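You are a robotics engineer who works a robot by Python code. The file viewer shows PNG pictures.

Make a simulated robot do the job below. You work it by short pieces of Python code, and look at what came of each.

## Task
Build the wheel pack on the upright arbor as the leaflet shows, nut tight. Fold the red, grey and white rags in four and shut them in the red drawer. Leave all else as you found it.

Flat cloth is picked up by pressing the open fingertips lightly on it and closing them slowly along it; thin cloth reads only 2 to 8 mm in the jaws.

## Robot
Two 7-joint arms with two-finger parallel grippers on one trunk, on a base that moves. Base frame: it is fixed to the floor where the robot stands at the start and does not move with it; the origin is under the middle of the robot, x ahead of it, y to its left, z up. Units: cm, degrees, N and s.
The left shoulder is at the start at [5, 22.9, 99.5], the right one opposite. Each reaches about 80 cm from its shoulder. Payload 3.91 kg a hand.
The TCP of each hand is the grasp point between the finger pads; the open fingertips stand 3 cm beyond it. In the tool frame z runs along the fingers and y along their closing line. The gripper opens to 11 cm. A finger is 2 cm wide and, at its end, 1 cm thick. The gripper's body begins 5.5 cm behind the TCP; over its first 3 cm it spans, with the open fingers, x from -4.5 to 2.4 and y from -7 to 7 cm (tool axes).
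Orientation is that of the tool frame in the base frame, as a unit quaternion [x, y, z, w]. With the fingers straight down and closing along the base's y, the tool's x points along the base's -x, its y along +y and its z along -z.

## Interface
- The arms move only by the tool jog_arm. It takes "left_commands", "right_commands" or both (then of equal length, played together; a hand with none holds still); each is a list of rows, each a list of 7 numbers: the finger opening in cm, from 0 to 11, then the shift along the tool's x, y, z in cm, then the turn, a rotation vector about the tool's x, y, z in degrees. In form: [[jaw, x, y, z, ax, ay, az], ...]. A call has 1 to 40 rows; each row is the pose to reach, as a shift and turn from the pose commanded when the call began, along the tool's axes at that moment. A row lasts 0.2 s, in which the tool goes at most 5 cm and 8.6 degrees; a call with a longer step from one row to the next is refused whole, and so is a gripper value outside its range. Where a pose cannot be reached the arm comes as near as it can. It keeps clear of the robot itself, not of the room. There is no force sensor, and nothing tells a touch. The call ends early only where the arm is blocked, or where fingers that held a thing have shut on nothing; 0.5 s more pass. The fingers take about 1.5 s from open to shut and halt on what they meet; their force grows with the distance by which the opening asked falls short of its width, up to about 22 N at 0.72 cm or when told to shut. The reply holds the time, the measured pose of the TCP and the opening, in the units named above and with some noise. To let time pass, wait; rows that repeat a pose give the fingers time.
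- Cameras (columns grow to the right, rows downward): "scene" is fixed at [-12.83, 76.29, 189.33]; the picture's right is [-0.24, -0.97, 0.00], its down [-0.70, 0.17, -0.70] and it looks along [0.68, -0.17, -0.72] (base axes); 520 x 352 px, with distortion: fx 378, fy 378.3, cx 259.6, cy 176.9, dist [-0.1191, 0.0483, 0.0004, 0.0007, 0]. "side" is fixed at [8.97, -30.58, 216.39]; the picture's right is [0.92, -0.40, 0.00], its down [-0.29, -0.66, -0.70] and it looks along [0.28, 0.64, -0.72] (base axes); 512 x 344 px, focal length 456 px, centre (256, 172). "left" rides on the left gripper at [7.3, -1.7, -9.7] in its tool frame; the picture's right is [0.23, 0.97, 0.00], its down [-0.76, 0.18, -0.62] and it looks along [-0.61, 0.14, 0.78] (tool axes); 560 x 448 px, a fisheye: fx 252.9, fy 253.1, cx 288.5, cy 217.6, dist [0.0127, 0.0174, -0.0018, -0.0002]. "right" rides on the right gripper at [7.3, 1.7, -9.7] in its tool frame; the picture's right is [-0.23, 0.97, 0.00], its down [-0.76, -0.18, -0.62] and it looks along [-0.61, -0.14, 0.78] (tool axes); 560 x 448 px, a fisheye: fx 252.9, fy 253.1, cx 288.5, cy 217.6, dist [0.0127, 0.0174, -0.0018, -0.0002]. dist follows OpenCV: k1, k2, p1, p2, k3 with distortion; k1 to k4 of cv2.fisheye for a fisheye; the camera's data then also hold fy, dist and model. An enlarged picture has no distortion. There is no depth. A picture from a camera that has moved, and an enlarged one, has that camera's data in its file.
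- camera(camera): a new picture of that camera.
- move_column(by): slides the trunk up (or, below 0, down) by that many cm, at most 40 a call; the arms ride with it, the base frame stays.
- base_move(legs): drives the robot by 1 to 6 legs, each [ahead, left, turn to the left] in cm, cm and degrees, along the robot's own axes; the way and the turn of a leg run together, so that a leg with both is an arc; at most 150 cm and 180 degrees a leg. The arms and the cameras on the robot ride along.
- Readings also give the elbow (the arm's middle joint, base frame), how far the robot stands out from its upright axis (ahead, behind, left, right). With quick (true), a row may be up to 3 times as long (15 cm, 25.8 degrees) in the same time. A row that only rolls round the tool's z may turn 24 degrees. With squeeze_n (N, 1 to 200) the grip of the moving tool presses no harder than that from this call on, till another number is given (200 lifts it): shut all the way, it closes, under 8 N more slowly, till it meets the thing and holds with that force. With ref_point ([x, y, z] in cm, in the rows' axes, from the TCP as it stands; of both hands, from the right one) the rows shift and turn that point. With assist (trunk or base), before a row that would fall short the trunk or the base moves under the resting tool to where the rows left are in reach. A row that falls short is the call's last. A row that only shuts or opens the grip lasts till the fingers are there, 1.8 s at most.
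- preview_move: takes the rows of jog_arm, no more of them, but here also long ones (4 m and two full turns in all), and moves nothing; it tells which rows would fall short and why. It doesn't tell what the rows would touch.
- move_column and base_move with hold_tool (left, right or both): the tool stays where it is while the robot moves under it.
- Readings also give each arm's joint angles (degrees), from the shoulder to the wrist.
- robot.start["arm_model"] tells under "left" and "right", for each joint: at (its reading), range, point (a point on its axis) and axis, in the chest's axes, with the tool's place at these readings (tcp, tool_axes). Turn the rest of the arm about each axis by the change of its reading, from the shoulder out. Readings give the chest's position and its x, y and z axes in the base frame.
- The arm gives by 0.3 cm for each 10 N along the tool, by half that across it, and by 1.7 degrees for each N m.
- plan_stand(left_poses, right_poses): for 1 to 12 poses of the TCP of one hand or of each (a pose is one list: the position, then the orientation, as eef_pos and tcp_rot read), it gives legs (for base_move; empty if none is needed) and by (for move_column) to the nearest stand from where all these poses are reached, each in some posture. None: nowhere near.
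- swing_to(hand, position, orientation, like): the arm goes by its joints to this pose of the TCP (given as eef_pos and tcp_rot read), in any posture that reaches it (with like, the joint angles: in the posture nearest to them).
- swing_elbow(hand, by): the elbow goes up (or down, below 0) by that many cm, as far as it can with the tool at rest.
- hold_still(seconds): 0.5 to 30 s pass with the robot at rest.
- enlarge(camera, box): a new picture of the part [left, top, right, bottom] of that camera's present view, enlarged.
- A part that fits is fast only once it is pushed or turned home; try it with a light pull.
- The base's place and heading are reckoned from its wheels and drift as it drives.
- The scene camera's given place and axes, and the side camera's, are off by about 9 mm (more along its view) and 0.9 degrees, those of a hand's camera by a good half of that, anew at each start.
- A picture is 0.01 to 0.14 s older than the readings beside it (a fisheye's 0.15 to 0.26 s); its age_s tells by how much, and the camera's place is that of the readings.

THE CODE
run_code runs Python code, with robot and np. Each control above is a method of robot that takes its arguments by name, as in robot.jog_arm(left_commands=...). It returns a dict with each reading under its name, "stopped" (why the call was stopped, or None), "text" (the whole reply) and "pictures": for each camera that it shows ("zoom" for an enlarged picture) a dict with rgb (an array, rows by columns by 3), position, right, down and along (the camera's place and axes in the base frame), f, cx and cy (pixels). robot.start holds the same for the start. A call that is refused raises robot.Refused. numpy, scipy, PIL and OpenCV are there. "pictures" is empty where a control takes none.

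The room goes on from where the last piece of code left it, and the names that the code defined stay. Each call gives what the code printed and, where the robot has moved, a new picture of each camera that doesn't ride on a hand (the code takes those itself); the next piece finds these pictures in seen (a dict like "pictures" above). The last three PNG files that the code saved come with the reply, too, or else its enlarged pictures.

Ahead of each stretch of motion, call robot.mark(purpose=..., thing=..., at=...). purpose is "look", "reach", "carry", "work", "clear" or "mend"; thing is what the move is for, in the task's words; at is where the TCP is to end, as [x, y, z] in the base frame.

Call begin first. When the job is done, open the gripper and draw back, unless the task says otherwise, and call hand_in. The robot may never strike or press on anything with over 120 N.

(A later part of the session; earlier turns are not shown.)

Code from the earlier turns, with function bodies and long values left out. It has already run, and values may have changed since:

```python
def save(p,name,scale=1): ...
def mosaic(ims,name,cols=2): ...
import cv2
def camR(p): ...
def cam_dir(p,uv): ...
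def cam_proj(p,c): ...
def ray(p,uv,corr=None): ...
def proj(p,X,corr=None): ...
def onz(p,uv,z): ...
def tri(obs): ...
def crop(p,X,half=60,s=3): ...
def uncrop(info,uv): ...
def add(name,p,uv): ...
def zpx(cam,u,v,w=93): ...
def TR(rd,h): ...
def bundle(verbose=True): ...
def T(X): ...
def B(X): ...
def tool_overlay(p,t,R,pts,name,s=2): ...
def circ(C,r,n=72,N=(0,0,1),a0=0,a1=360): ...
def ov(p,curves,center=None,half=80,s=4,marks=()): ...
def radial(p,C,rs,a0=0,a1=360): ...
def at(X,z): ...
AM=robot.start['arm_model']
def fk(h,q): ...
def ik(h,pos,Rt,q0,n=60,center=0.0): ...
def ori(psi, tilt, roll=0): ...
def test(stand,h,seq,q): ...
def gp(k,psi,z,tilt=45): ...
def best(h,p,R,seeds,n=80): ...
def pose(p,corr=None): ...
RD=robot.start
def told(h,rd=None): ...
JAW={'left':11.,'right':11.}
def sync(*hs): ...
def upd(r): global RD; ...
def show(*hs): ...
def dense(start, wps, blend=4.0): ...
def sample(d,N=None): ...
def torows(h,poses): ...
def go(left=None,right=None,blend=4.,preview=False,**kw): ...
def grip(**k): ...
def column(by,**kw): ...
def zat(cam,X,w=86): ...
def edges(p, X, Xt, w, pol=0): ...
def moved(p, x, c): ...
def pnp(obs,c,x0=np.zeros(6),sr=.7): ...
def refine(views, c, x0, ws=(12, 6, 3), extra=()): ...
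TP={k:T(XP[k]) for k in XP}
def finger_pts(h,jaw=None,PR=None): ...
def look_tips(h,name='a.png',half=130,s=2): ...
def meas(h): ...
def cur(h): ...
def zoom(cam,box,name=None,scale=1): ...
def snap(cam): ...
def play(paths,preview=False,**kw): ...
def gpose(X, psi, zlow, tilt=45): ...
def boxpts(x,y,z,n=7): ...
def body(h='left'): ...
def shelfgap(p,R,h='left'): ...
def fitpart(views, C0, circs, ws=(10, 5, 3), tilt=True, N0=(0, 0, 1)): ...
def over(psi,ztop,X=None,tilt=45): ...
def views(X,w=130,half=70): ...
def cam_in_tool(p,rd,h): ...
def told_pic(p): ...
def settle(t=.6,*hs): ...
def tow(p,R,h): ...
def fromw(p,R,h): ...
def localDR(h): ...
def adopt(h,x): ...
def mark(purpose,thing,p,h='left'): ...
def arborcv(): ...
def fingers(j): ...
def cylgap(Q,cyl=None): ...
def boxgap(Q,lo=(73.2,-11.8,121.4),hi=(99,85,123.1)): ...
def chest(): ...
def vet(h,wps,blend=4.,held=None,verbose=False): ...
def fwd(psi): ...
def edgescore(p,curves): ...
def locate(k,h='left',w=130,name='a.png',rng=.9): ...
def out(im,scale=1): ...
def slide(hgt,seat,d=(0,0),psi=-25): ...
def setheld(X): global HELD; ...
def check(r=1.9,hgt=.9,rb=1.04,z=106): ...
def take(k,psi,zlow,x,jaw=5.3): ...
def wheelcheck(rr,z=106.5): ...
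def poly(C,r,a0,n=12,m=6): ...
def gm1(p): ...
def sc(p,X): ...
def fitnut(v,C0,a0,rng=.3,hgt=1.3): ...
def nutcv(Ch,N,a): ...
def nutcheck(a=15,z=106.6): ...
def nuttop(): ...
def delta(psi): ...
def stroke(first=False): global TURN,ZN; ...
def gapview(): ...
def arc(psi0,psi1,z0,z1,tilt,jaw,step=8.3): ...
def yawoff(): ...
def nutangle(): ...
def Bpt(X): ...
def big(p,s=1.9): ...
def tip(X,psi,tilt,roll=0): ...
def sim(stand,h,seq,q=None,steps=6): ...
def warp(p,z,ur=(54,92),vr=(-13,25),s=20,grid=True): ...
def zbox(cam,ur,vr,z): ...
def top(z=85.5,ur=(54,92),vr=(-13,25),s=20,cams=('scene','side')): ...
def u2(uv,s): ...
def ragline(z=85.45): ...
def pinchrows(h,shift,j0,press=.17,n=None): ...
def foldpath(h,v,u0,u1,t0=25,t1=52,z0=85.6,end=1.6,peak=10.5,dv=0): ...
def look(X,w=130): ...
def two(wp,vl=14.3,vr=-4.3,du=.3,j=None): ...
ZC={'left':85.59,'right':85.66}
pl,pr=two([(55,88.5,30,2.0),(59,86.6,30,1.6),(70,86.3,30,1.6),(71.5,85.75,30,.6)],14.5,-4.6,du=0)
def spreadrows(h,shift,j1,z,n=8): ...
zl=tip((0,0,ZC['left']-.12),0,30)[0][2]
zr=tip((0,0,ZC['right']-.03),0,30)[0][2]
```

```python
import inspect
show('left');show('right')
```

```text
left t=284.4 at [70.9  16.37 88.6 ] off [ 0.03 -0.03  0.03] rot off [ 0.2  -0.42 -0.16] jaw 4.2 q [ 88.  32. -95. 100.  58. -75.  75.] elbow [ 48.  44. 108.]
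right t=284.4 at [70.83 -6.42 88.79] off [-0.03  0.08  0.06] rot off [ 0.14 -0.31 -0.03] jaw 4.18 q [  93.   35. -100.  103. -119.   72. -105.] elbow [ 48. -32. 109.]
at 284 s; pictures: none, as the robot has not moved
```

```python
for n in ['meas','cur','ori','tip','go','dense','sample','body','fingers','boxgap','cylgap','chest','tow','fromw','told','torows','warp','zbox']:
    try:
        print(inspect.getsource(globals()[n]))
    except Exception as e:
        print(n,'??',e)
ps=top(85.5,(54,92),(-13,25),20)
print(RD['text'] if 'text' in RD else RD.keys())
```

```text
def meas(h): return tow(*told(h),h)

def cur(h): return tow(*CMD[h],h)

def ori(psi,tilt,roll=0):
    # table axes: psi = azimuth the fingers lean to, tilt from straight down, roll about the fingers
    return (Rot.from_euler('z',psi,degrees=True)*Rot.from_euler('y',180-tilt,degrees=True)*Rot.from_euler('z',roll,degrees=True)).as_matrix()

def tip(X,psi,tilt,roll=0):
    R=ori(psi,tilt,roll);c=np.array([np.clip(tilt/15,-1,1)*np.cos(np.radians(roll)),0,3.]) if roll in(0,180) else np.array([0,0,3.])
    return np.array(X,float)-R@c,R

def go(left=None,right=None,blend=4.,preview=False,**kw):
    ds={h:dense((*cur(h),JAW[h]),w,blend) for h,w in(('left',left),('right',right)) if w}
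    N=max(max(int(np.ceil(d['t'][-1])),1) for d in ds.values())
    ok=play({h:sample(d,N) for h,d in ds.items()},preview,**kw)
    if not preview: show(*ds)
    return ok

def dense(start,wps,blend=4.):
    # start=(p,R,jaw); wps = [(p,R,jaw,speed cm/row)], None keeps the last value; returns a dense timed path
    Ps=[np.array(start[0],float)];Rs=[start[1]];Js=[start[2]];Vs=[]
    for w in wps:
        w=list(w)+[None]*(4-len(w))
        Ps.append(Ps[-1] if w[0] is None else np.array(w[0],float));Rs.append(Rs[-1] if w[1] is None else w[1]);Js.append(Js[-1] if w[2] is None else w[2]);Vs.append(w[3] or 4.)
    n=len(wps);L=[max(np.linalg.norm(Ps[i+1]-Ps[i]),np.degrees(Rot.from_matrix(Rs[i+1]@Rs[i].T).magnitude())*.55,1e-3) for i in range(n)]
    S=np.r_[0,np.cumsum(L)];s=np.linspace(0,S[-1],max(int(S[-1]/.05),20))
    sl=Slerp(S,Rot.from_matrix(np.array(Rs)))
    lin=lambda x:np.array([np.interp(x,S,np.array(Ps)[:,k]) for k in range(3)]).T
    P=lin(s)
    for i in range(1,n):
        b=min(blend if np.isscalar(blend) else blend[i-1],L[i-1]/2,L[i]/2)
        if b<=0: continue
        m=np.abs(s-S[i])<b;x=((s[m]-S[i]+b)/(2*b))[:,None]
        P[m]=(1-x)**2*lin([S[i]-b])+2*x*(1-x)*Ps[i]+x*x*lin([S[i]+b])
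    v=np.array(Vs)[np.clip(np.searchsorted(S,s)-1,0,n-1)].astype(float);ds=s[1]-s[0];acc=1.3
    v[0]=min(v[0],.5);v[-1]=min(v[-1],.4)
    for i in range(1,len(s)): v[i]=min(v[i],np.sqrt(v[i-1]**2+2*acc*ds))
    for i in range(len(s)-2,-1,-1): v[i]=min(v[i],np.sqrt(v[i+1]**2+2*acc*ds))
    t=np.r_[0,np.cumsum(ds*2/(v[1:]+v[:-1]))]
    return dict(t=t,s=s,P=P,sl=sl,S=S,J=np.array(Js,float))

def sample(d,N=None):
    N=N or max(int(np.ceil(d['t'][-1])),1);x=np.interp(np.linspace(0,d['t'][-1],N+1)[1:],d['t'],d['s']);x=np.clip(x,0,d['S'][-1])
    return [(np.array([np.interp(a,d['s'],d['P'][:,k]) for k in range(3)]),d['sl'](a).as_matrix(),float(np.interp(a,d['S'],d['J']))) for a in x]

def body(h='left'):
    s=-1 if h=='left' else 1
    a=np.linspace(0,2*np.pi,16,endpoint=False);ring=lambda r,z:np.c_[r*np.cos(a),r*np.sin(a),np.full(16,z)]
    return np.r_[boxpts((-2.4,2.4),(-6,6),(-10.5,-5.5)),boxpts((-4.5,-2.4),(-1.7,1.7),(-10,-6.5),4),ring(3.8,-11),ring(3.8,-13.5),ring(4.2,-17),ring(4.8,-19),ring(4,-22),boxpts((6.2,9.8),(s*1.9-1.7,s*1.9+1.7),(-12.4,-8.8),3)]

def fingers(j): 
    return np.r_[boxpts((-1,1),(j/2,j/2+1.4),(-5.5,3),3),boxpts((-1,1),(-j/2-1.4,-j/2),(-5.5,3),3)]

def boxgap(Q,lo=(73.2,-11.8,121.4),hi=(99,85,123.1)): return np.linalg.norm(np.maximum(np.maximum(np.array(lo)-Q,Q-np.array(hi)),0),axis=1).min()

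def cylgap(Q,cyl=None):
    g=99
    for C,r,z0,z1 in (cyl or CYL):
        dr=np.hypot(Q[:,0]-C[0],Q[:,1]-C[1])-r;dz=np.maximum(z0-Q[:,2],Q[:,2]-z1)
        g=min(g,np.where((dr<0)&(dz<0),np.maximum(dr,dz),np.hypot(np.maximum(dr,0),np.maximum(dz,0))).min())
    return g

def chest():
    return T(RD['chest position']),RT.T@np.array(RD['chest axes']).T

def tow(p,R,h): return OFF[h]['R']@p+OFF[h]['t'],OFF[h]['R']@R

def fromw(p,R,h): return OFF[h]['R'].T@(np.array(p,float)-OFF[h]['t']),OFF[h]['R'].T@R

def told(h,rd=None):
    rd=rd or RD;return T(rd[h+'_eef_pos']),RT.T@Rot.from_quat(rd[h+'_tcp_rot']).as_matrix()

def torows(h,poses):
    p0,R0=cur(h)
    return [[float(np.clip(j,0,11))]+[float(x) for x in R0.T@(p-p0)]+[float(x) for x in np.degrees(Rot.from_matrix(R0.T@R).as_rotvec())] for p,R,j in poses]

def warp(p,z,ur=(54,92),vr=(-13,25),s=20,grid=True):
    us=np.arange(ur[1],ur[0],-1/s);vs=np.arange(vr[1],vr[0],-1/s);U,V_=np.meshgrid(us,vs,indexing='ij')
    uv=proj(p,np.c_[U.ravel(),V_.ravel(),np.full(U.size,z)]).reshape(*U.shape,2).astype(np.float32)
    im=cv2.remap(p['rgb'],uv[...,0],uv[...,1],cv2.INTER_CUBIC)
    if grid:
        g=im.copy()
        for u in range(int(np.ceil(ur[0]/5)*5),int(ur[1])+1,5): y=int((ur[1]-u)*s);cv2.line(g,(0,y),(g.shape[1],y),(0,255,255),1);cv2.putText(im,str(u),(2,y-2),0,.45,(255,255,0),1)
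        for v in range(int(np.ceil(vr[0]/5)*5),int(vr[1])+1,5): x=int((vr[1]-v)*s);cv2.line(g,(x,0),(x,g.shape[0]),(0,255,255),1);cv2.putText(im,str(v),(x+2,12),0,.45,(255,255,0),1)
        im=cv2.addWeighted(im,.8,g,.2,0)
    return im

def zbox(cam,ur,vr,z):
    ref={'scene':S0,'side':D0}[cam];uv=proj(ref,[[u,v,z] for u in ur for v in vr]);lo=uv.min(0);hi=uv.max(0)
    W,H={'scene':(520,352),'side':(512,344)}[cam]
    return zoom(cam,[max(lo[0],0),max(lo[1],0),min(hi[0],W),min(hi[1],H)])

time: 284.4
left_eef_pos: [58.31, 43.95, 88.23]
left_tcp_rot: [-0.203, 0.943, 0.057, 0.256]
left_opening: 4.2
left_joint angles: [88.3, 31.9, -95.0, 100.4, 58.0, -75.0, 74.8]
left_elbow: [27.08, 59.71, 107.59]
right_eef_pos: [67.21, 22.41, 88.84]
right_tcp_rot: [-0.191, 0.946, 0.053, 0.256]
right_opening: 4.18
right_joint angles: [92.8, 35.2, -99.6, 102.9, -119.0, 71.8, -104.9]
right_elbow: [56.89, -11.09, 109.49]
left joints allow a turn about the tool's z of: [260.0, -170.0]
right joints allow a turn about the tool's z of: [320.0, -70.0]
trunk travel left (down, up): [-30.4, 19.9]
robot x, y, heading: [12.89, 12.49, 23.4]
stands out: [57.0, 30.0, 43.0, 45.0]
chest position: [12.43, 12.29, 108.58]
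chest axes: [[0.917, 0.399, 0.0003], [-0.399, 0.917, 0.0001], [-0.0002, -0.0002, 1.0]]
at 284 s; pictures: p63.png
```

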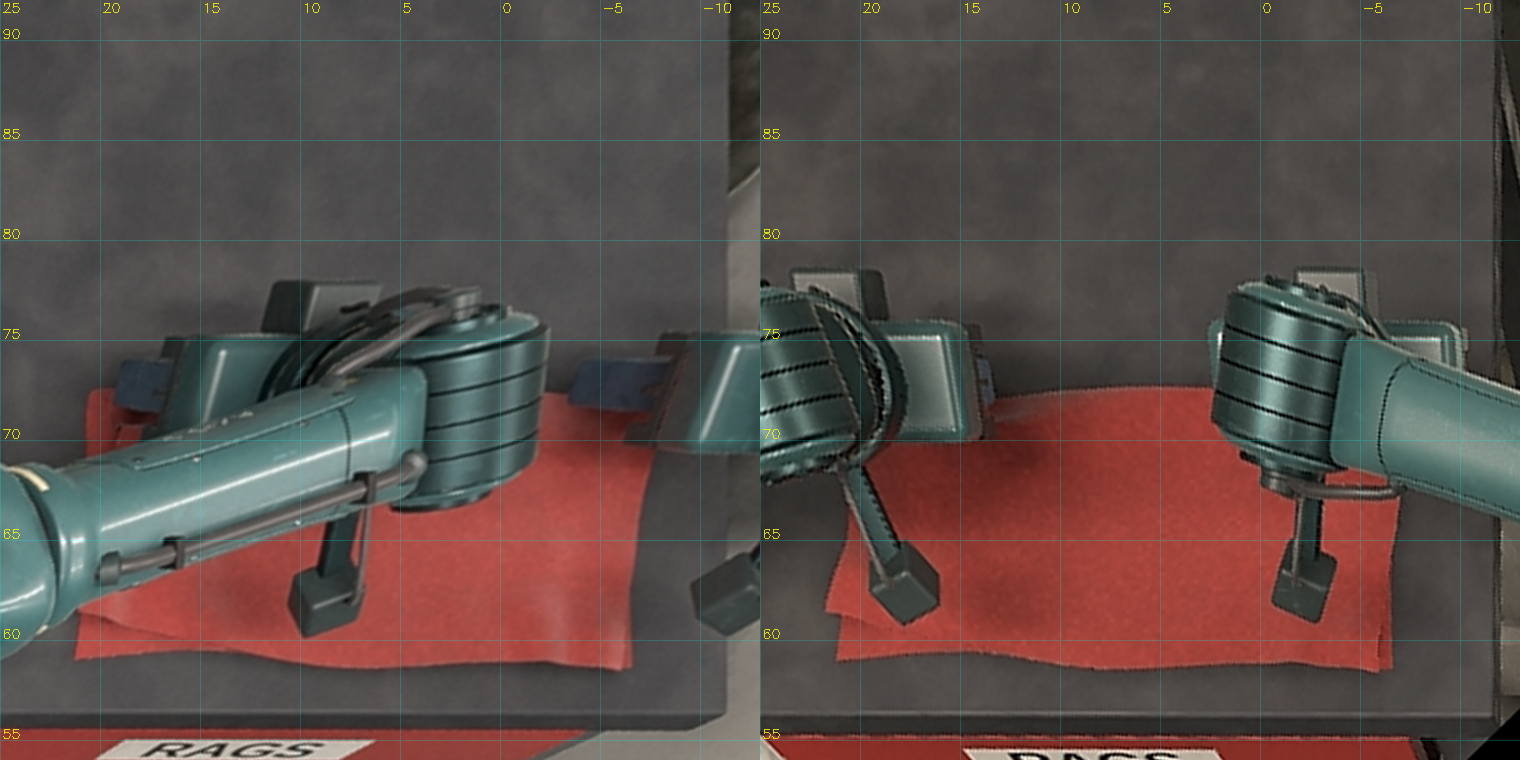

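```python
print(robot.start['text'][:1500])
s=snap('scene');d=snap('side')
out([big(s,1.85),big(d,1.85)])
a=zat('scene',(40,8,76),170);b=zat('side',(40,8,76),170)
out([big(a,1.85),big(b,1.85)])
l=snap('left');r=snap('right')
out([big(l,1.7),big(r,1.7)])
print(TP)
print(AM['left']['point'],AM['left']['range'],AM['right']['range'])
```

```text
time: 0.0
left_eef_pos: [32.88, 39.57, 95.62]
left_tcp_rot: [-0.002, 1.0, -0.003, 0.003]
left_opening: 10.99
left_joint angles: [7.9, 111.4, 8.2, 115.9, 116.4, -94.3, 27.3]
left_elbow: [5.39, 51.69, 111.3]
right_eef_pos: [46.51, 0.18, 92.98]
right_tcp_rot: [0.001, 1.0, 0.001, 0.004]
right_opening: 10.99
right_joint angles: [104.6, 11.7, -87.0, 81.1, -77.0, 97.7, -109.3]
right_elbow: [34.7, -27.19, 107.39]
trunk travel left (down, up): [-21.5, 28.8]
robot x, y, heading: [-0.1, -0.11, 0.1]
stands out: [51.0, 30.0, 59.0, 33.0]
chest position: [-0.0, -0.01, 99.52]
chest axes: [[1.0, 0.0, 0.0], [0.0, 1.0, 0.0], [0.0, 0.0, 1.0]]
{'blue': array([62.24, 28.91, 86.19]), 'sp1': array([64.33, 36.74, 87.22]), 'sp2': array([92.51, 11.06, 87.26]), 'green': array([68.18, 53.41, 86.64]), 'nut': array([77.38, 54.58, 86.9 ]), 'arbor': array([ 75.53,  39.32, 106.28]), 'yellow': array([90.49, 47.11, 87.11]), 'red': array([88.87, 29.06, 87.12]), 'purple': array([73.86, 24.07, 87.08]), 'ragFL': array([86.89, 19.1 , 85.4 ]), 'ragFR': array([87.49, -9.06, 85.41]), 'ragNL': array([58.47, 18.92, 85.39]), 'labBL': array([56.55, 16.36, 77.86]), 'labTL': array([56.58, 16.39, 80.86]), 'labBR': array([56.66,  3.32, 77.85]), 'labTR': array([56.59,  3.37, 80.86]), 'drBL': array([56.61, 26.4 , 70.1 ]), 'wood': array([63.35, 62.35, 90.  ]), 'tabNL': array([56.7 , 60.29, 84.9 ]), 'leafBL': array([ 77.57,  76.88, 124.24]), 'leafBR': array([ 76.18,  36.61, 124.25]), 'leafC':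 array([ 78.15,  44.14, 127.53]), 'shNL': array([ 73.49,  84.32, 123.07]), 'shFR': array([ 98.1 , -11.81, 123.08]), 'shNR': array([ 73.22, -11.75, 123.08]), 'blueC': array([58.1 , 63.5 , 90.48])}
[[5.0, 16.46, 0.0], [5.0, 22.9, 0.0], [4.53, 31.56, 3.36], [5.37, 51.66, 11.73], [14.64, 48.93, 13.41], [32.74, 39.67, 15.09], [32.77, 39.64, 9.59]] [[-66.0, 170.0], [-23.0, 147.0], [-147.0, 147.0], [2.0, 144.0], [-164.0, 164.0], [-115.0, 115.0], [-172.0, 172.0]] [[-66.0, 170.0], [-23.0, 147.0], [-147.0, 147.0], [2.0, 144.0], [-164.0, 164.0], [-115.0, 115.0], [-172.0, 172.0]]
at 284 s; pictures: p64.png, p65.png, p66.png
```

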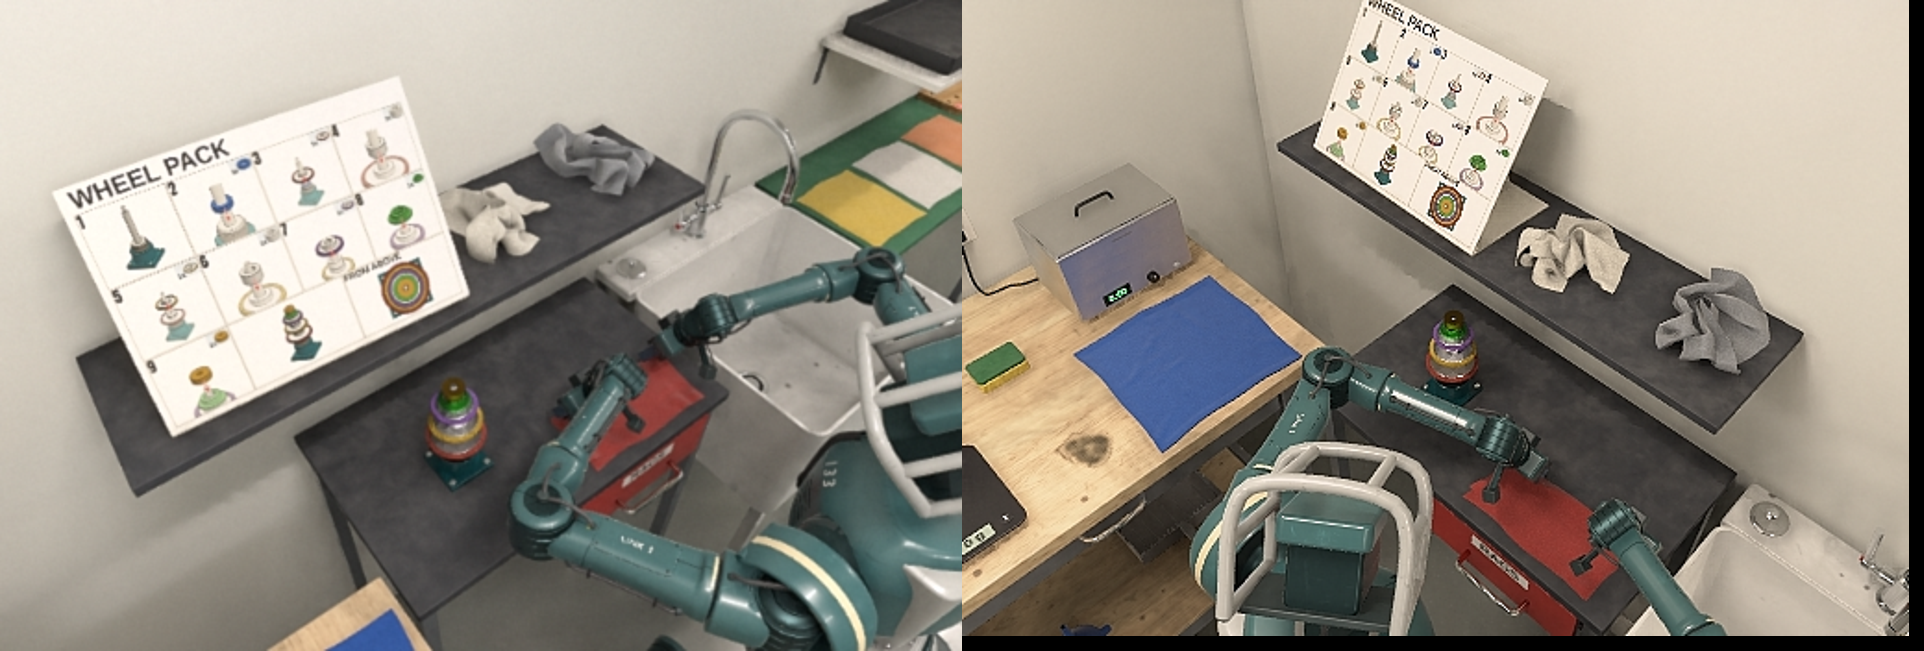

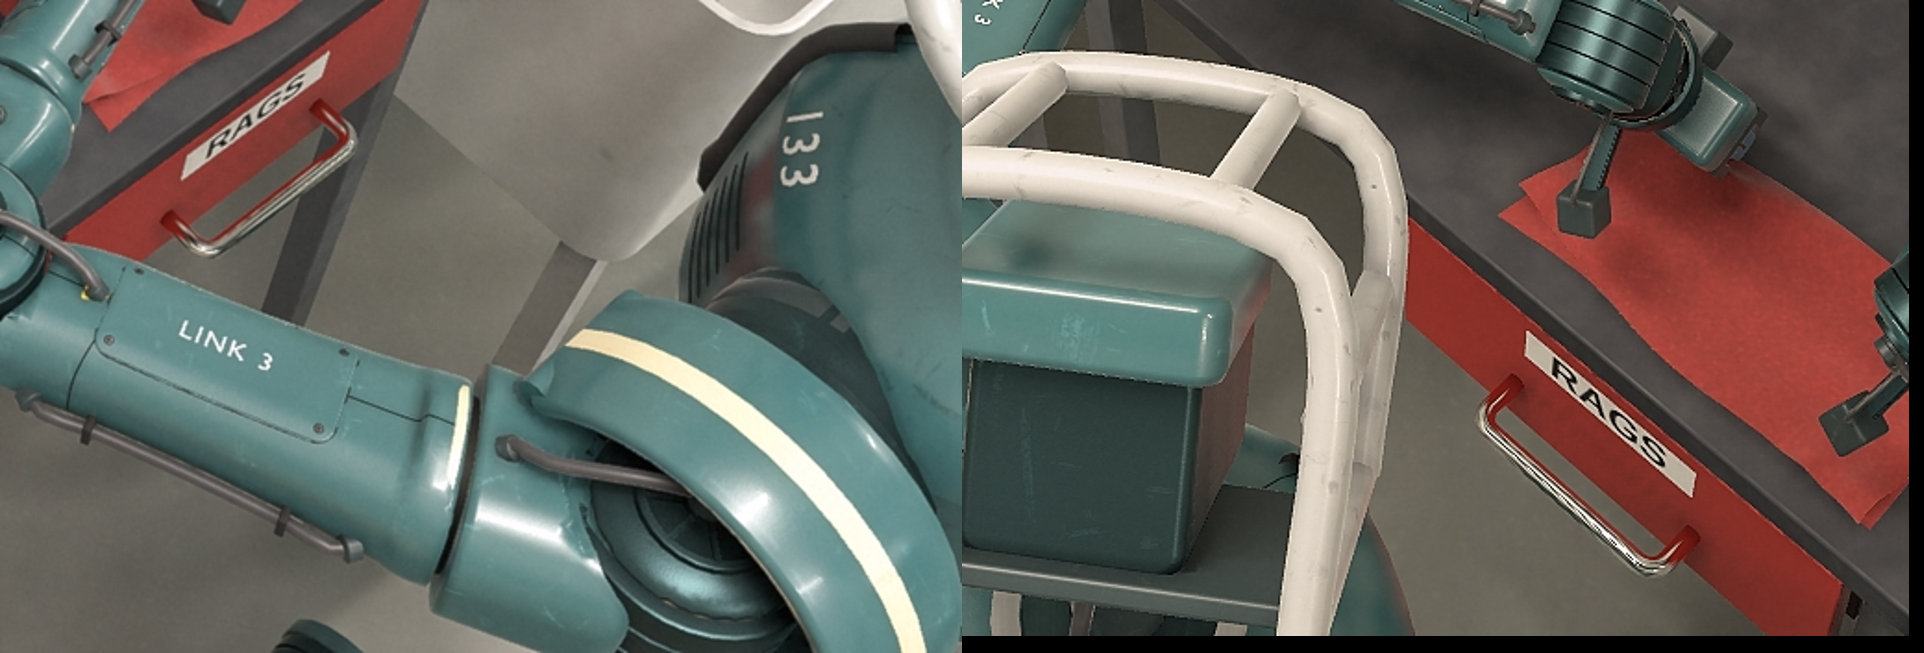

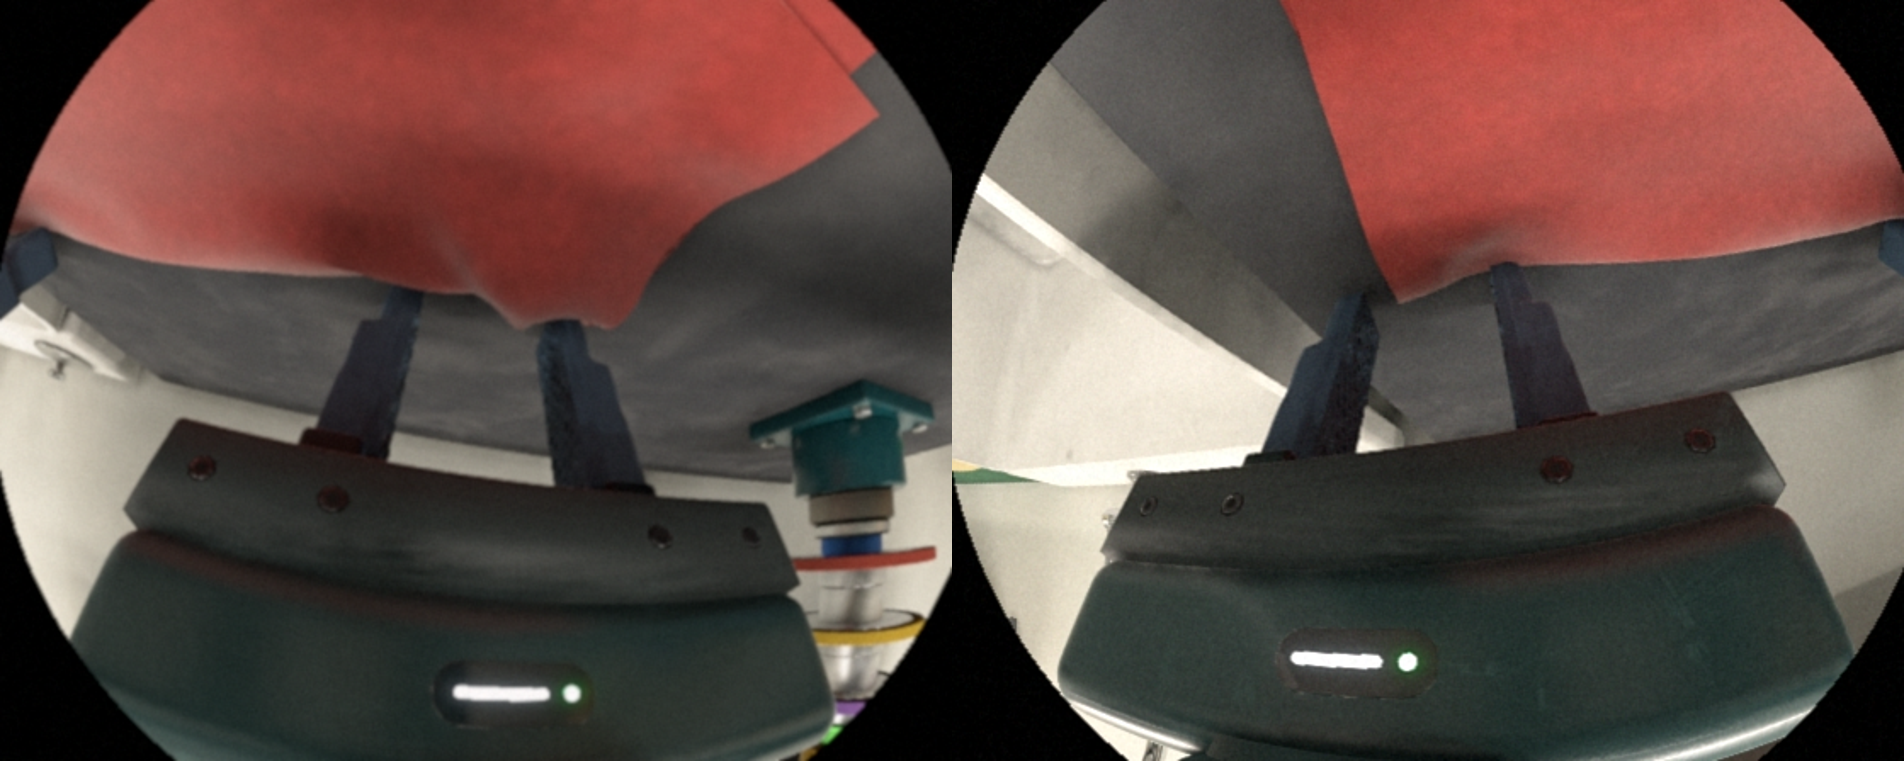

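```python
k=1.85
pa=lambda x,y:((x+.5)/k-.5,(y+.5)/k-.5)
pb=lambda x,y:((x-962+.5)/k-.5,(y+.5)/k-.5)
print(tri([(a,pa(170,217)),(b,pb(1513,382))]),tri([(a,pa(318,106)),(b,pb(1689,533))]))
a2=zat('scene',(54,10,75),70);b2=zat('side',(54,10,75),90)
ims=[]
for p in(a2,b2):
    hb=[np.linspace((52.9,4,74.4),(52.9,15.7,74.4),14),np.linspace((56.6,3.1,74.4),(53.6,3.1,74.4),5),np.linspace((56.6,16.6,74.4),(53.6,16.6,74.4),5),
        np.linspace((56.6,-6.6,70.1),(56.6,26.4,70.1),40),np.linspace((56.6,-6.6,82.5),(56.6,26.4,82.5),40),np.linspace((56.6,-6.6,85.3),(56.6,26.4,85.3),40)]
    ims.append(cv2.resize(ov(p,hb,s=2),None,fx=.93,fy=.93,interpolation=cv2.INTER_AREA))
out(ims)
```

```text
(array([56.21, 16.9 , 74.66]), array([0.04, 0.04])) (array([56.22,  2.97, 74.62]), array([0.01, 0.01]))
at 284 s; pictures: p67.png
```

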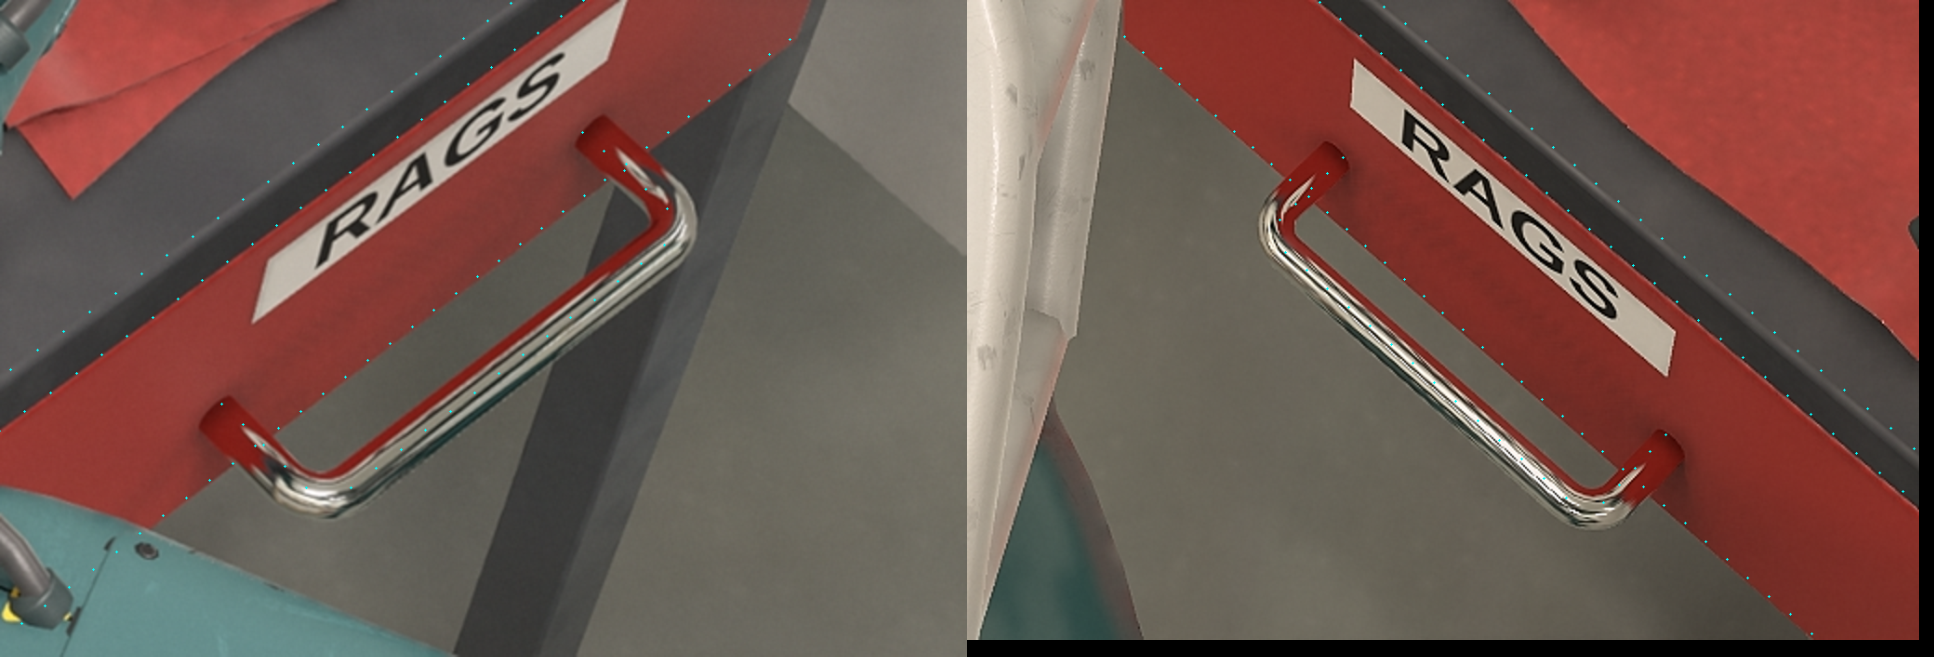

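```python
def hgrip(X,t=28,al=30,cam=+1):
    # closing axis square to the bar; fingers lean t toward +u and al toward -v ; cam=+1: camera on the left(+v) side
    t=np.radians(t);al=np.radians(al)
    z=np.array([np.sin(t)*np.cos(al),-np.sin(al),-np.cos(t)*np.cos(al)])
    y=np.array([np.cos(t),0,np.sin(t)])*cam
    x=np.cross(y,z);R=np.c_[x,y,z]
    return np.array(X,float),R
for c in(1,-1): print(hgrip((0,0,0),cam=c)[1].round(2))
print(ori(-90,30).round(2))
o,Rc=chest();print(o,np.degrees(np.arctan2(Rc[1,0],Rc[0,0])))
def pv(h,poses):
    r=robot.preview_move(**{h+'_commands':torows(h,[(p,R,JAW[h]) for p,R in poses])});return r['text']
p0,R0=cur('left')
for al,t in((30,28),(45,28),(15,35)):
    seq=[(p0+[-8,0,6],R0)]+[hgrip((u,13,z),t,al,1) for u,z in((52,88),(52.9+4,74.4),(50,74.4),(46,74.4),(42,74.4),(39,74.4),(36,74.4),(33,74.4),(30,74.4))]
    print(al,t,pv('left',seq))
```

```text
[[ 0.23  0.88  0.41]
 [ 0.87  0.   -0.5 ]
 [-0.44  0.47 -0.76]]
[[-0.23 -0.88  0.41]
 [-0.87 -0.   -0.5 ]
 [ 0.44 -0.47 -0.76]]
[[-0.    1.    0.  ]
 [ 0.87  0.   -0.5 ]
 [-0.5   0.   -0.87]]
[ 16.23   6.48 108.58] 0.614556682936578
30 28 left hand would fall short: row 8, 9, 10 (row 8: the arm would meet the robot's body; short by 2.3 cm and 0.0 degrees; no clear posture reaches the last pose from here; it does with the base -10.0 cm ahead and 0.0 to the left; with assist the robot looks for a place from which the rows are in reach)
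45 28 left hand would fall short: row 9, 10 (row 9: the arm would meet the robot's body; short by 3.1 cm and 0.0 degrees; no clear posture reaches the last pose from here; it does with the base -7.1 cm ahead and 7.1 to the left; with assist the robot looks for a place from which the rows are in reach)
15 35 left hand would fall short: row 7, 8, 9, 10 (row 7: the arm would meet the robot's body; short by 3.3 cm and 0.0 degrees; no clear posture reaches the last pose from here; it does with the base -14.1 cm ahead and 14.1 to the left; with assist the robot looks for a place from which the rows are in reach)
at 284 s; pictures: scene, side
```

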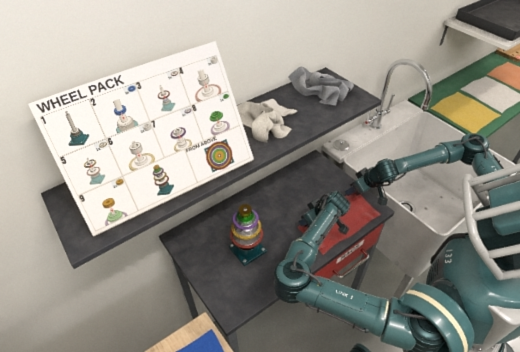

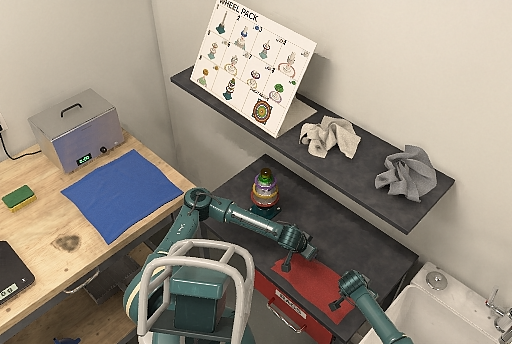

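```python
import re
def probe(z,v,t=-40,al=30):
    us=[40,34,30,27,24,21,18]
    seq=[(p0+[-8,0,6],R0),hgrip((50,v,88),0,al,1),hgrip((46,v,z),t,al,1)]+[hgrip((u,v,z),t,al,1) for u in us]
    tx=pv('left',seq);m=re.search(r'\(row (\d+): ([^;]*); short by ([\d.]+) cm',tx)
    if not m: return tx
    k=int(m.group(1))-4
    if k<0: return tx
    R=seq[-1][1]
    return 'z %.0f v %.0f: %s ; tip stops %.1f ahead'%(z,v,m.group(2),us[k]+float(m.group(3))+3*R[0,2]-16.2)
for z in(100,90,82,76,70,64,58):
    for v in(6.5,16.5,25):
        try: print(probe(z,v))
        except robot.Refused as e: print(z,v,e)
```

```text
z 100 v 6: the arm would meet the robot's body ; tip stops 16.1 ahead
z 100 v 16: the arm would meet the robot's body ; tip stops 16.2 ahead
z 100 v 25: joint 4 at its end (1 is at the shoulder) ; tip stops 15.1 ahead
z 90 v 6: the arm would meet the robot's body ; tip stops 14.6 ahead
z 90 v 16: joint 4 at its end (1 is at the shoulder) ; tip stops 14.5 ahead
z 90 v 25: joint 4 at its end (1 is at the shoulder) ; tip stops 14.2 ahead
z 82 v 6: the arm would meet the robot's body ; tip stops 13.7 ahead
z 82 v 16: the arm would meet the robot's body ; tip stops 13.7 ahead
z 82 v 25: the arm would meet the robot's body ; tip stops 13.2 ahead
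z 76 v 6: the arm would meet the robot's body ; tip stops 13.6 ahead
z 76 v 16: the arm would meet the robot's body ; tip stops 13.7 ahead
z 76 v 25: the arm would meet the robot's body ; tip stops 13.2 ahead
z 70 v 6: the arm would meet the robot's body ; tip stops 19.0 ahead
z 70 v 16: the arm would meet the robot's body ; tip stops 19.1 ahead
z 70 v 25: the arm would meet the robot's body ; tip stops 19.2 ahead
z 64 v 6: the arm would meet the robot's body ; tip stops 19.2 ahead
z 64 v 16: the arm would meet the robot's body ; tip stops 19.4 ahead
z 64 v 25: the arm would meet the robot's body ; tip stops 19.4 ahead
z 58 v 6: the arm would meet the robot's body ; tip stops 24.2 ahead
z 58 v 16: the arm would meet the robot's body ; tip stops 24.5 ahead
z 58 v 25: the arm would meet the robot's body ; tip stops 24.6 ahead
at 284 s; pictures: scene, side
```

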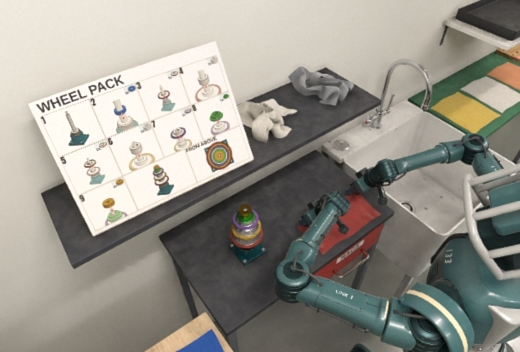

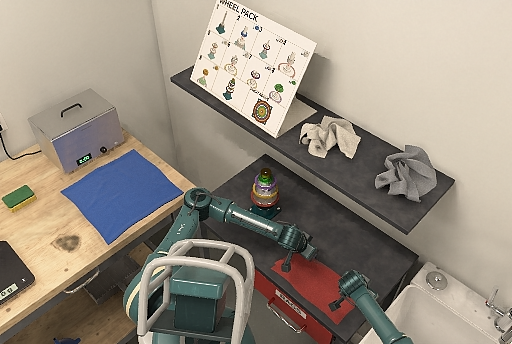

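```python
def R_(psi,tilt): return ori(psi,tilt)
def tp(X,psi,tilt): return tip(X,psi,tilt)
for cz in(108.5,115):
    st=(8.5,6.5,cz);print('---- chest',cz)
    seqL=[('up',tp((62,16,95),0,30)),('pre',hgrip((46,13,82),35,40)),('bar',hgrip((52.3,13,75.3),35,40)),('pulled',hgrip((28.5,13,75.3),35,40)),('off',hgrip((26,18,83),35,40)),('over',tp((48,10,95),0,25)),('pinch',tp((60.8,7,85.6),0,22)),('lift',tp((60,7,101),0,18)),('half',tp((50,10,101),-45,12)),('rot',tp((36,15,97),-90,8)),('low',tp((38,15,83),-90,8)),('laid',tp((50,15,71.5),-90,8))]
    sim(st,'left',seqL)
    qf=np.array([93,35,-100,103,61,-72,75.])
    seqR=[('up',tp((64,-6,95),0,20)),('t1',tp((66,0,95),90,0)),('t2',tp((68,5,93),180,-7)),('pinch',tp((70.7,7,85.6),180,-7)),('lift',tp((70,7,101),180,-4)),('half',tp((57,3,101),135,3)),('rot',tp((36,5,97),90,8)),('low',tp((38,5,83),90,8)),('laid',tp((50,5,71.5),90,8))]
    sim(st,'right',seqR,qf)
    seqR2=[('up',tp((64,-6,95),0,20)),('t1',tp((66,0,95),-90,0))]+seqR[2:]
    sim(st,'right',seqR2)
```

```text
---- chest 108.5
left   up        [ 98.  31. -89. 103.  69. -84.  72.] err 0.0 elbow [ 41.  44. 112.] shelf 17.7
left   pre       [  84.   52. -117.  132.   16.  -32.   16.] err 0.0 elbow [ 34.  53. 105.] shelf 38.1
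left   bar       [  76.   45. -116.  112.   13.  -20.   16.] err 0.0 elbow [ 36.  50. 102.] shelf 37.5
left   pulled    [  43.   56. -117.  143.  -27.  -51.   20.] err 0.9 elbow [26. 54. 94.] shelf 50.4
left   off       [  49.   93. -122.  143.  -24.  -33.    7.] err 19.4 elbow [ 13.  60. 108.] shelf 54.7
left   over      [  81.   19.  -67.  122.   66. -114.   91.] err 0.0 elbow [ 43.  38. 104.] shelf 28.5
left   pinch     [ 75.  14. -75.  90.  55. -94.  71.] err 0.0 elbow [ 43.  35. 101.] shelf 20.2
left   lift      [  90.    9.  -65.   83.   69. -109.   66.] err 0.0 elbow [ 44.  32. 110.] shelf 13.6
left   half      [  86.   20.  -58.  105.   86. -111.   37.] err 0.0 elbow [ 43.  38. 107.] shelf 19.8
left   rot       [  77.   29.  -53.  134.  102. -112.   15.] err 0.0 elbow [ 41.  43. 103.] shelf 31.7
left   low       [  58.   36.  -67.  134.   73. -101.    0.] err 0.0 elbow [36. 46. 95.] shelf 34.0
left   laid      [ 54.  32. -73. 103.  63. -86. -25.] err 0.0 elbow [36. 44. 93.] shelf 31.6
right  up        [102.  31. -93.  91.  83. -83.  60.] err 0.0 elbow [ 40. -31. 114.] shelf 11.9
right  t1        [100.  11. -91.  56.  97. -96. -44.] err 0.0 elbow [ 44. -20. 114.] shelf 3.5
right  t2        [  98.    3.  -91.   51.   91.  -89. -132.] err 0.0 elbow [ 44. -16. 113.] shelf 4.9
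right  pinch     [  90.   -7.  -94.   32.   89.  -83. -140.] err 0.0 elbow [ 44. -10. 108.] shelf 10.2
right  lift      [ 105.  -13.  -89.   18.   95.  -99. -148.] err 0.5 elbow [ 41.  -4. 116.] shelf 0.2
right  half      [ 104.   16.  -84.   77.  105. -101.  -71.] err 0.0 elbow [ 43. -23. 116.] shelf 10.6
right  rot       [108.  24. -84. 126. 109. -83.  14.] err 0.0 elbow [ 41. -27. 118.] shelf 29.9
right  low       [  94.   23. -101.  126.   85.  -72.   14.] err 0.0 elbow [ 43. -27. 110.] shelf 30.4
right  laid      [  82.   19. -108.   96.   81.  -63.  -11.] err 0.0 elbow [ 43. -25. 104.] shelf 30.7
right  up        [ 102.   31.  -93.   91.  -97.   83. -120.] err 0.0 elbow [ 40. -31. 114.] shelf 11.9
right  t1        [ 99.  11. -90.  56. -84.  97. -44.] err 0.0 elbow [ 44. -20. 113.] shelf 3.5
right  t2        [ 98.   3. -93.  51. -87.  89.  48.] err 0.0 elbow [ 44. -16. 113.] shelf 4.9
right  pinch     [ 91.  -8. -96.  32. -89.  82.  40.] err 0.0 elbow [ 44. -10. 109.] shelf 10.2
right  lift      [105. -13. -91.  18. -84.  98.  32.] err 0.5 elbow [ 41.  -4. 116.] shelf 0.2
right  half      [106.  16. -86.  77. -74. 100. 109.] err 0.0 elbow [ 43. -23. 117.] shelf 10.6
right  rot       [ 147.   16. -119.  126.  -43.   51.  171.] err 0.0 elbow [ 31. -23. 133.] shelf 32.5
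right  low       [ 139.   -5. -140.  126.  -49.   20.  171.] err 0.0 elbow [ 35. -12. 131.] shelf 32.5
right  laid      [ 110.   -2. -146.   96.  -59.   28.  159.] err 0.0 elbow [ 43. -14. 117.] shelf 25.5
---- chest 115
left   up        [ 92.  32. -93. 104.  62. -79.  76.] err 0.0 elbow [ 41.  44. 116.] shelf 17.7
left   pre       [  77.   47. -123.  124.   -4.  -29.   30.] err 0.0 elbow [ 35.  51. 109.] shelf 35.7
left   bar       [  68.   40. -117.  102.   -8.  -16.   33.] err 0.0 elbow [ 36.  48. 105.] shelf 36.0
left   pulled    [  41.   51. -120.  131.  -37.  -46.   31.] err 0.0 elbow [26. 52. 99.] shelf 47.6
left   off       [  46.   71. -126.  143.  -39.  -42.   25.] err 4.8 elbow [ 21.  58. 106.] shelf 49.9
left   over      [  67.   19.  -68.  123.   51. -114.   86.] err 0.0 elbow [ 41.  38. 104.] shelf 28.5
left   pinch     [ 65.  13. -73.  88.  44. -91.  68.] err 0.0 elbow [ 42.  34. 103.] shelf 20.2
left   lift      [  79.    9.  -63.   87.   59. -108.   66.] err 0.0 elbow [ 44.  33. 110.] shelf 13.6
left   half      [  75.   20.  -58.  109.   76. -109.   35.] err 0.0 elbow [ 42.  39. 108.] shelf 19.8
left   rot       [  66.   31.  -58.  138.   88. -110.   10.] err 0.0 elbow [ 39.  44. 105.] shelf 32.4
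left   low       [ 50.  37. -72. 131.  62. -95.  -5.] err 0.0 elbow [34. 47. 99.] shelf 34.0
left   laid      [ 48.  30. -75.  95.  58. -79. -28.] err 0.0 elbow [35. 43. 97.] shelf 31.6
right  up        [ 96.  32. -96.  92.  77. -77.  63.] err 0.0 elbow [ 41. -31. 118.] shelf 11.9
right  t1        [ 95.  12. -95.  59.  96. -89. -43.] err 0.0 elbow [ 44. -21. 117.] shelf 3.5
right  t2        [  92.    3.  -95.   52.   90.  -83. -131.] err 0.0 elbow [ 45. -16. 116.] shelf 4.9
right  pinch     [  84.  -10.  -97.   27.   88.  -76. -142.] err 0.0 elbow [ 44.  -9. 112.] shelf 10.2
right  lift      [  99.  -11.  -92.   24.   94.  -93. -145.] err 0.0 elbow [ 43.  -9. 119.] shelf -0.0
right  half      [100.  18. -89.  82. 101. -94. -70.] err 0.0 elbow [ 43. -24. 120.] shelf 10.6
right  rot       [101.  23. -91. 130.  98. -78.  16.] err 0.0 elbow [ 42. -27. 121.] shelf 29.0
right  low       [  86.   22. -108.  123.   74.  -68.   14.] err 0.0 elbow [ 43. -26. 113.] shelf 29.6
right  laid      [  75.   17. -112.   89.   77.  -57.  -13.] err 0.0 elbow [ 43. -23. 107.] shelf 29.7
right  up        [  96.   32.  -96.   92. -103.   77. -117.] err 0.0 elbow [ 41. -31. 118.] shelf 11.9
right  t1        [ 92.  12. -90.  59. -89.  92. -43.] err 0.0 elbow [ 44. -21. 116.] shelf 3.5
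right  t2        [ 91.   3. -91.  52. -94.  85.  49.] err 0.0 elbow [ 45. -16. 115.] shelf 4.9
right  pinch     [ 83.  -9. -93.  27. -96.  77.  38.] err 0.0 elbow [ 44.  -9. 111.] shelf 10.2
right  lift      [ 98. -11. -88.  24. -90.  94.  35.] err 0.0 elbow [ 43.  -9. 119.] shelf -0.0
right  half      [ 96.  17. -84.  82. -82.  97. 111.] err 0.0 elbow [ 43. -24. 118.] shelf 10.6
right  rot       [ 146.    7. -129.  130.  -45.   35.  171.] err 0.1 elbow [ 32. -19. 140.] shelf 32.5
right  low       [ 133.  -18. -146.  123.  -48.    6.  171.] err 2.5 elbow [ 36.  -6. 134.] shelf 32.3
right  laid      [  97.   -1. -145.   89.  -72.   28.  165.] err 0.0 elbow [ 44. -15. 117.] shelf 24.5
at 284 s; pictures: none, as the robot has not moved
```

```python
pl=meas('left')[0]
mark('clear','red rag',pl+[0,0,11.5])
column(11.5)
mark('reach','red drawer',pl+[-8,0,11.5])
r=robot.base_move(legs=[[-8,0,-0.6]]);upd(r);sync();print(r['text'])
show('left','right');o,Rc=chest();print(o,np.degrees(np.arctan2(Rc[1,0],Rc[0,0])))
ps=top(85.5,(54,92),(-13,25),20)
out(look_tips('left')+look_tips('right'))
```

```text
chest [12.47, 12.29, 119.86]
time: 287.7
left_eef_pos: [51.05, 40.29, 99.63]
left_tcp_rot: [-0.199, 0.945, 0.054, 0.254]
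left_opening: 4.2
left_joint angles: [89.7, 31.8, -96.5, 100.3, 59.3, -74.2, 75.2]
left_elbow: [20.1, 56.41, 119.51]
right_eef_pos: [59.81, 18.58, 100.35]
right_tcp_rot: [-0.185, 0.948, 0.051, 0.254]
right_opening: 4.18
right_joint angles: [93.3, 35.3, -99.8, 102.8, -118.3, 71.7, -105.1]
right_elbow: [49.1, -14.69, 120.99]
trunk travel left (down, up): [-41.8, 8.5]
robot x, y, heading: [4.99, 9.09, 22.9]
stands out: [57.0, 30.0, 43.0, 45.0]
chest position: [4.86, 9.1, 119.85]
chest axes: [[0.921, 0.3895, 0.0007], [-0.3895, 0.921, 0.0001], [-0.0006, -0.0003, 1.0]]
left t=287.7 at [ 62.77  16.05 100.  ] off [0. 0. 0.] rot off [0. 0. 0.] jaw 4.2 q [ 90.  32. -96. 100.  59. -74.  75.] elbow [ 40.  44. 120.]
right t=287.7 at [ 62.53  -7.07 100.3 ] off [0. 0. 0.] rot off [0. 0. 0.] jaw 4.18 q [  93.   35. -100.  103. -118.   72. -105.] elbow [ 40. -33. 121.]
[  8.02   6.49 119.85] 0.023982157130041912
at 288 s; pictures: scene, side, p68.png, p69.png
```

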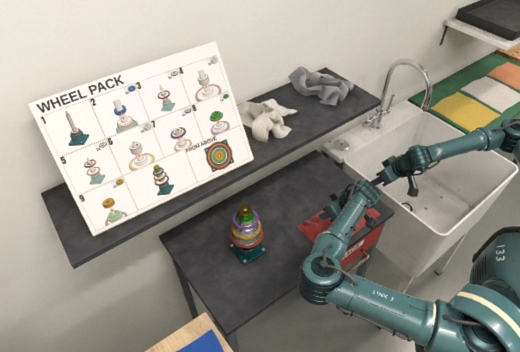

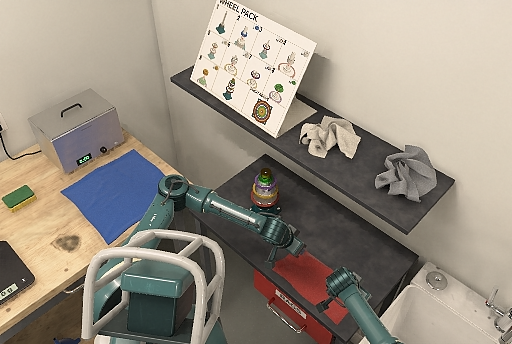

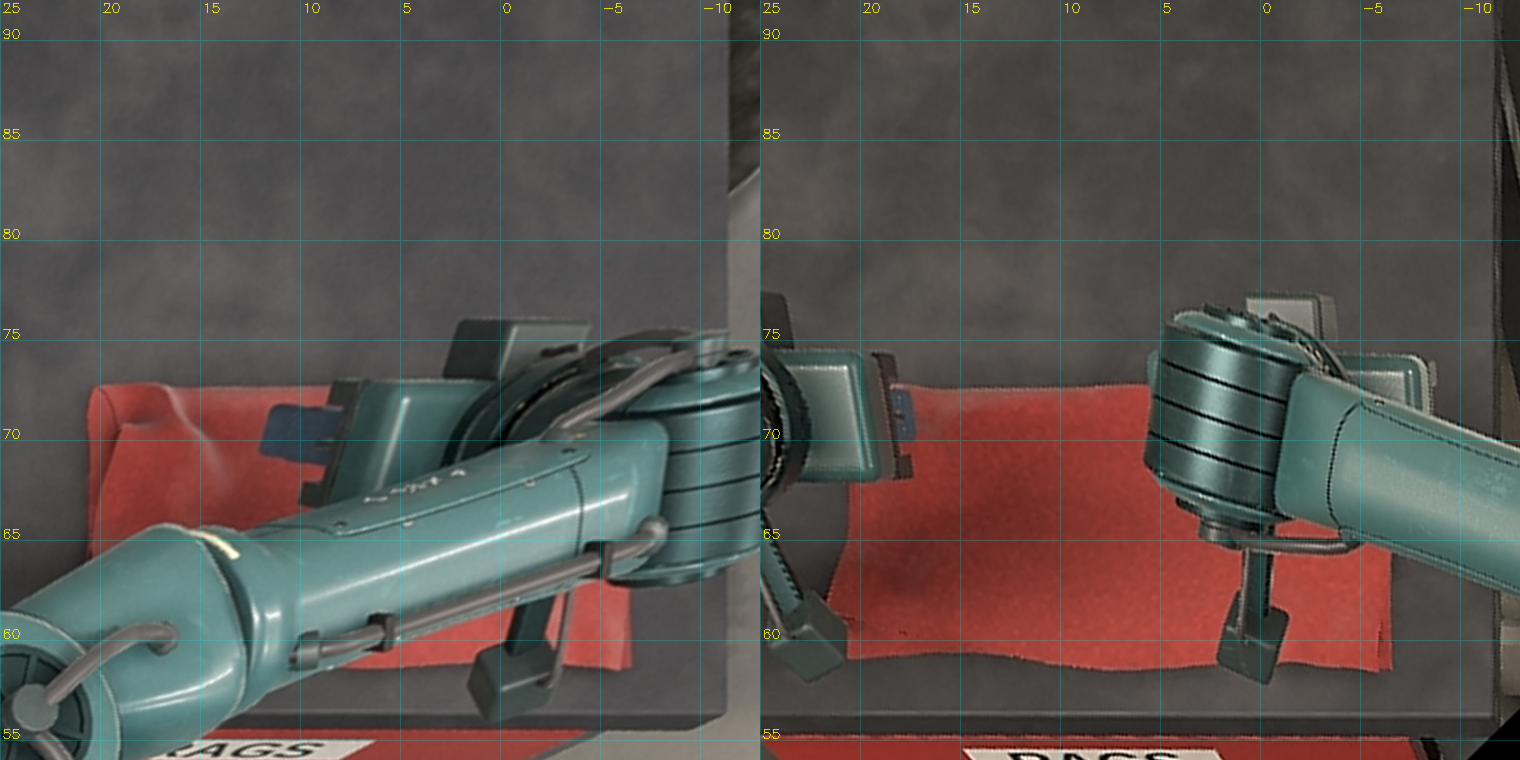

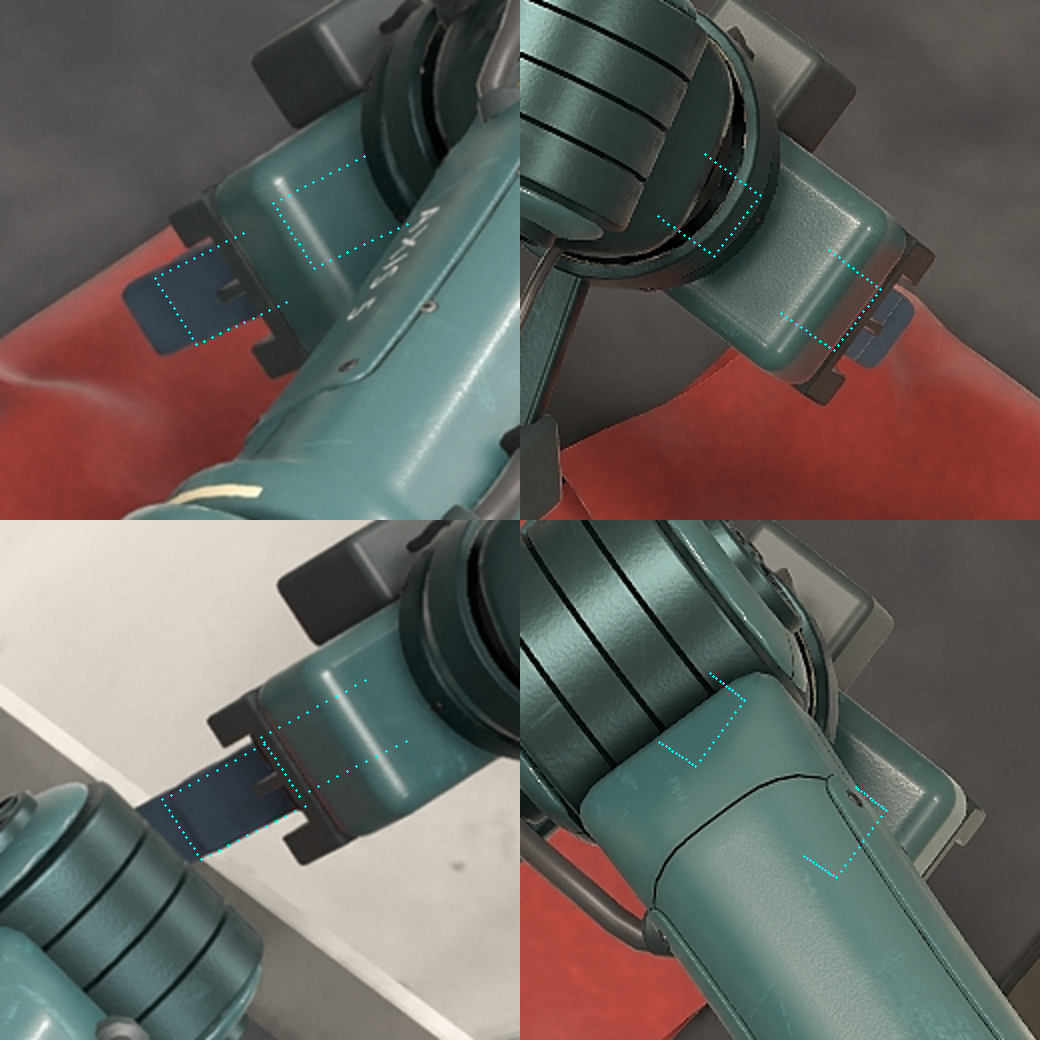

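```python
l=snap('left');r=snap('right')
edges=[np.linspace((56.6,-11.4,85.3),(56.6,60,85.3),72),np.linspace((56.6,-11.4,85.3),(98,-11.4,85.3),42),np.linspace((52.9,4,74.4),(52.9,15.7,74.4),14)]
out([cv2.resize(ov(p,edges,s=2),None,fx=.87,fy=.87,interpolation=cv2.INTER_AREA) for p in(l,r)])
out([warp(p,85.5,(54,92),(-13,25),20) for p in(l,r)])
```

```text
at 288 s; pictures: p70.png, p71.png
```

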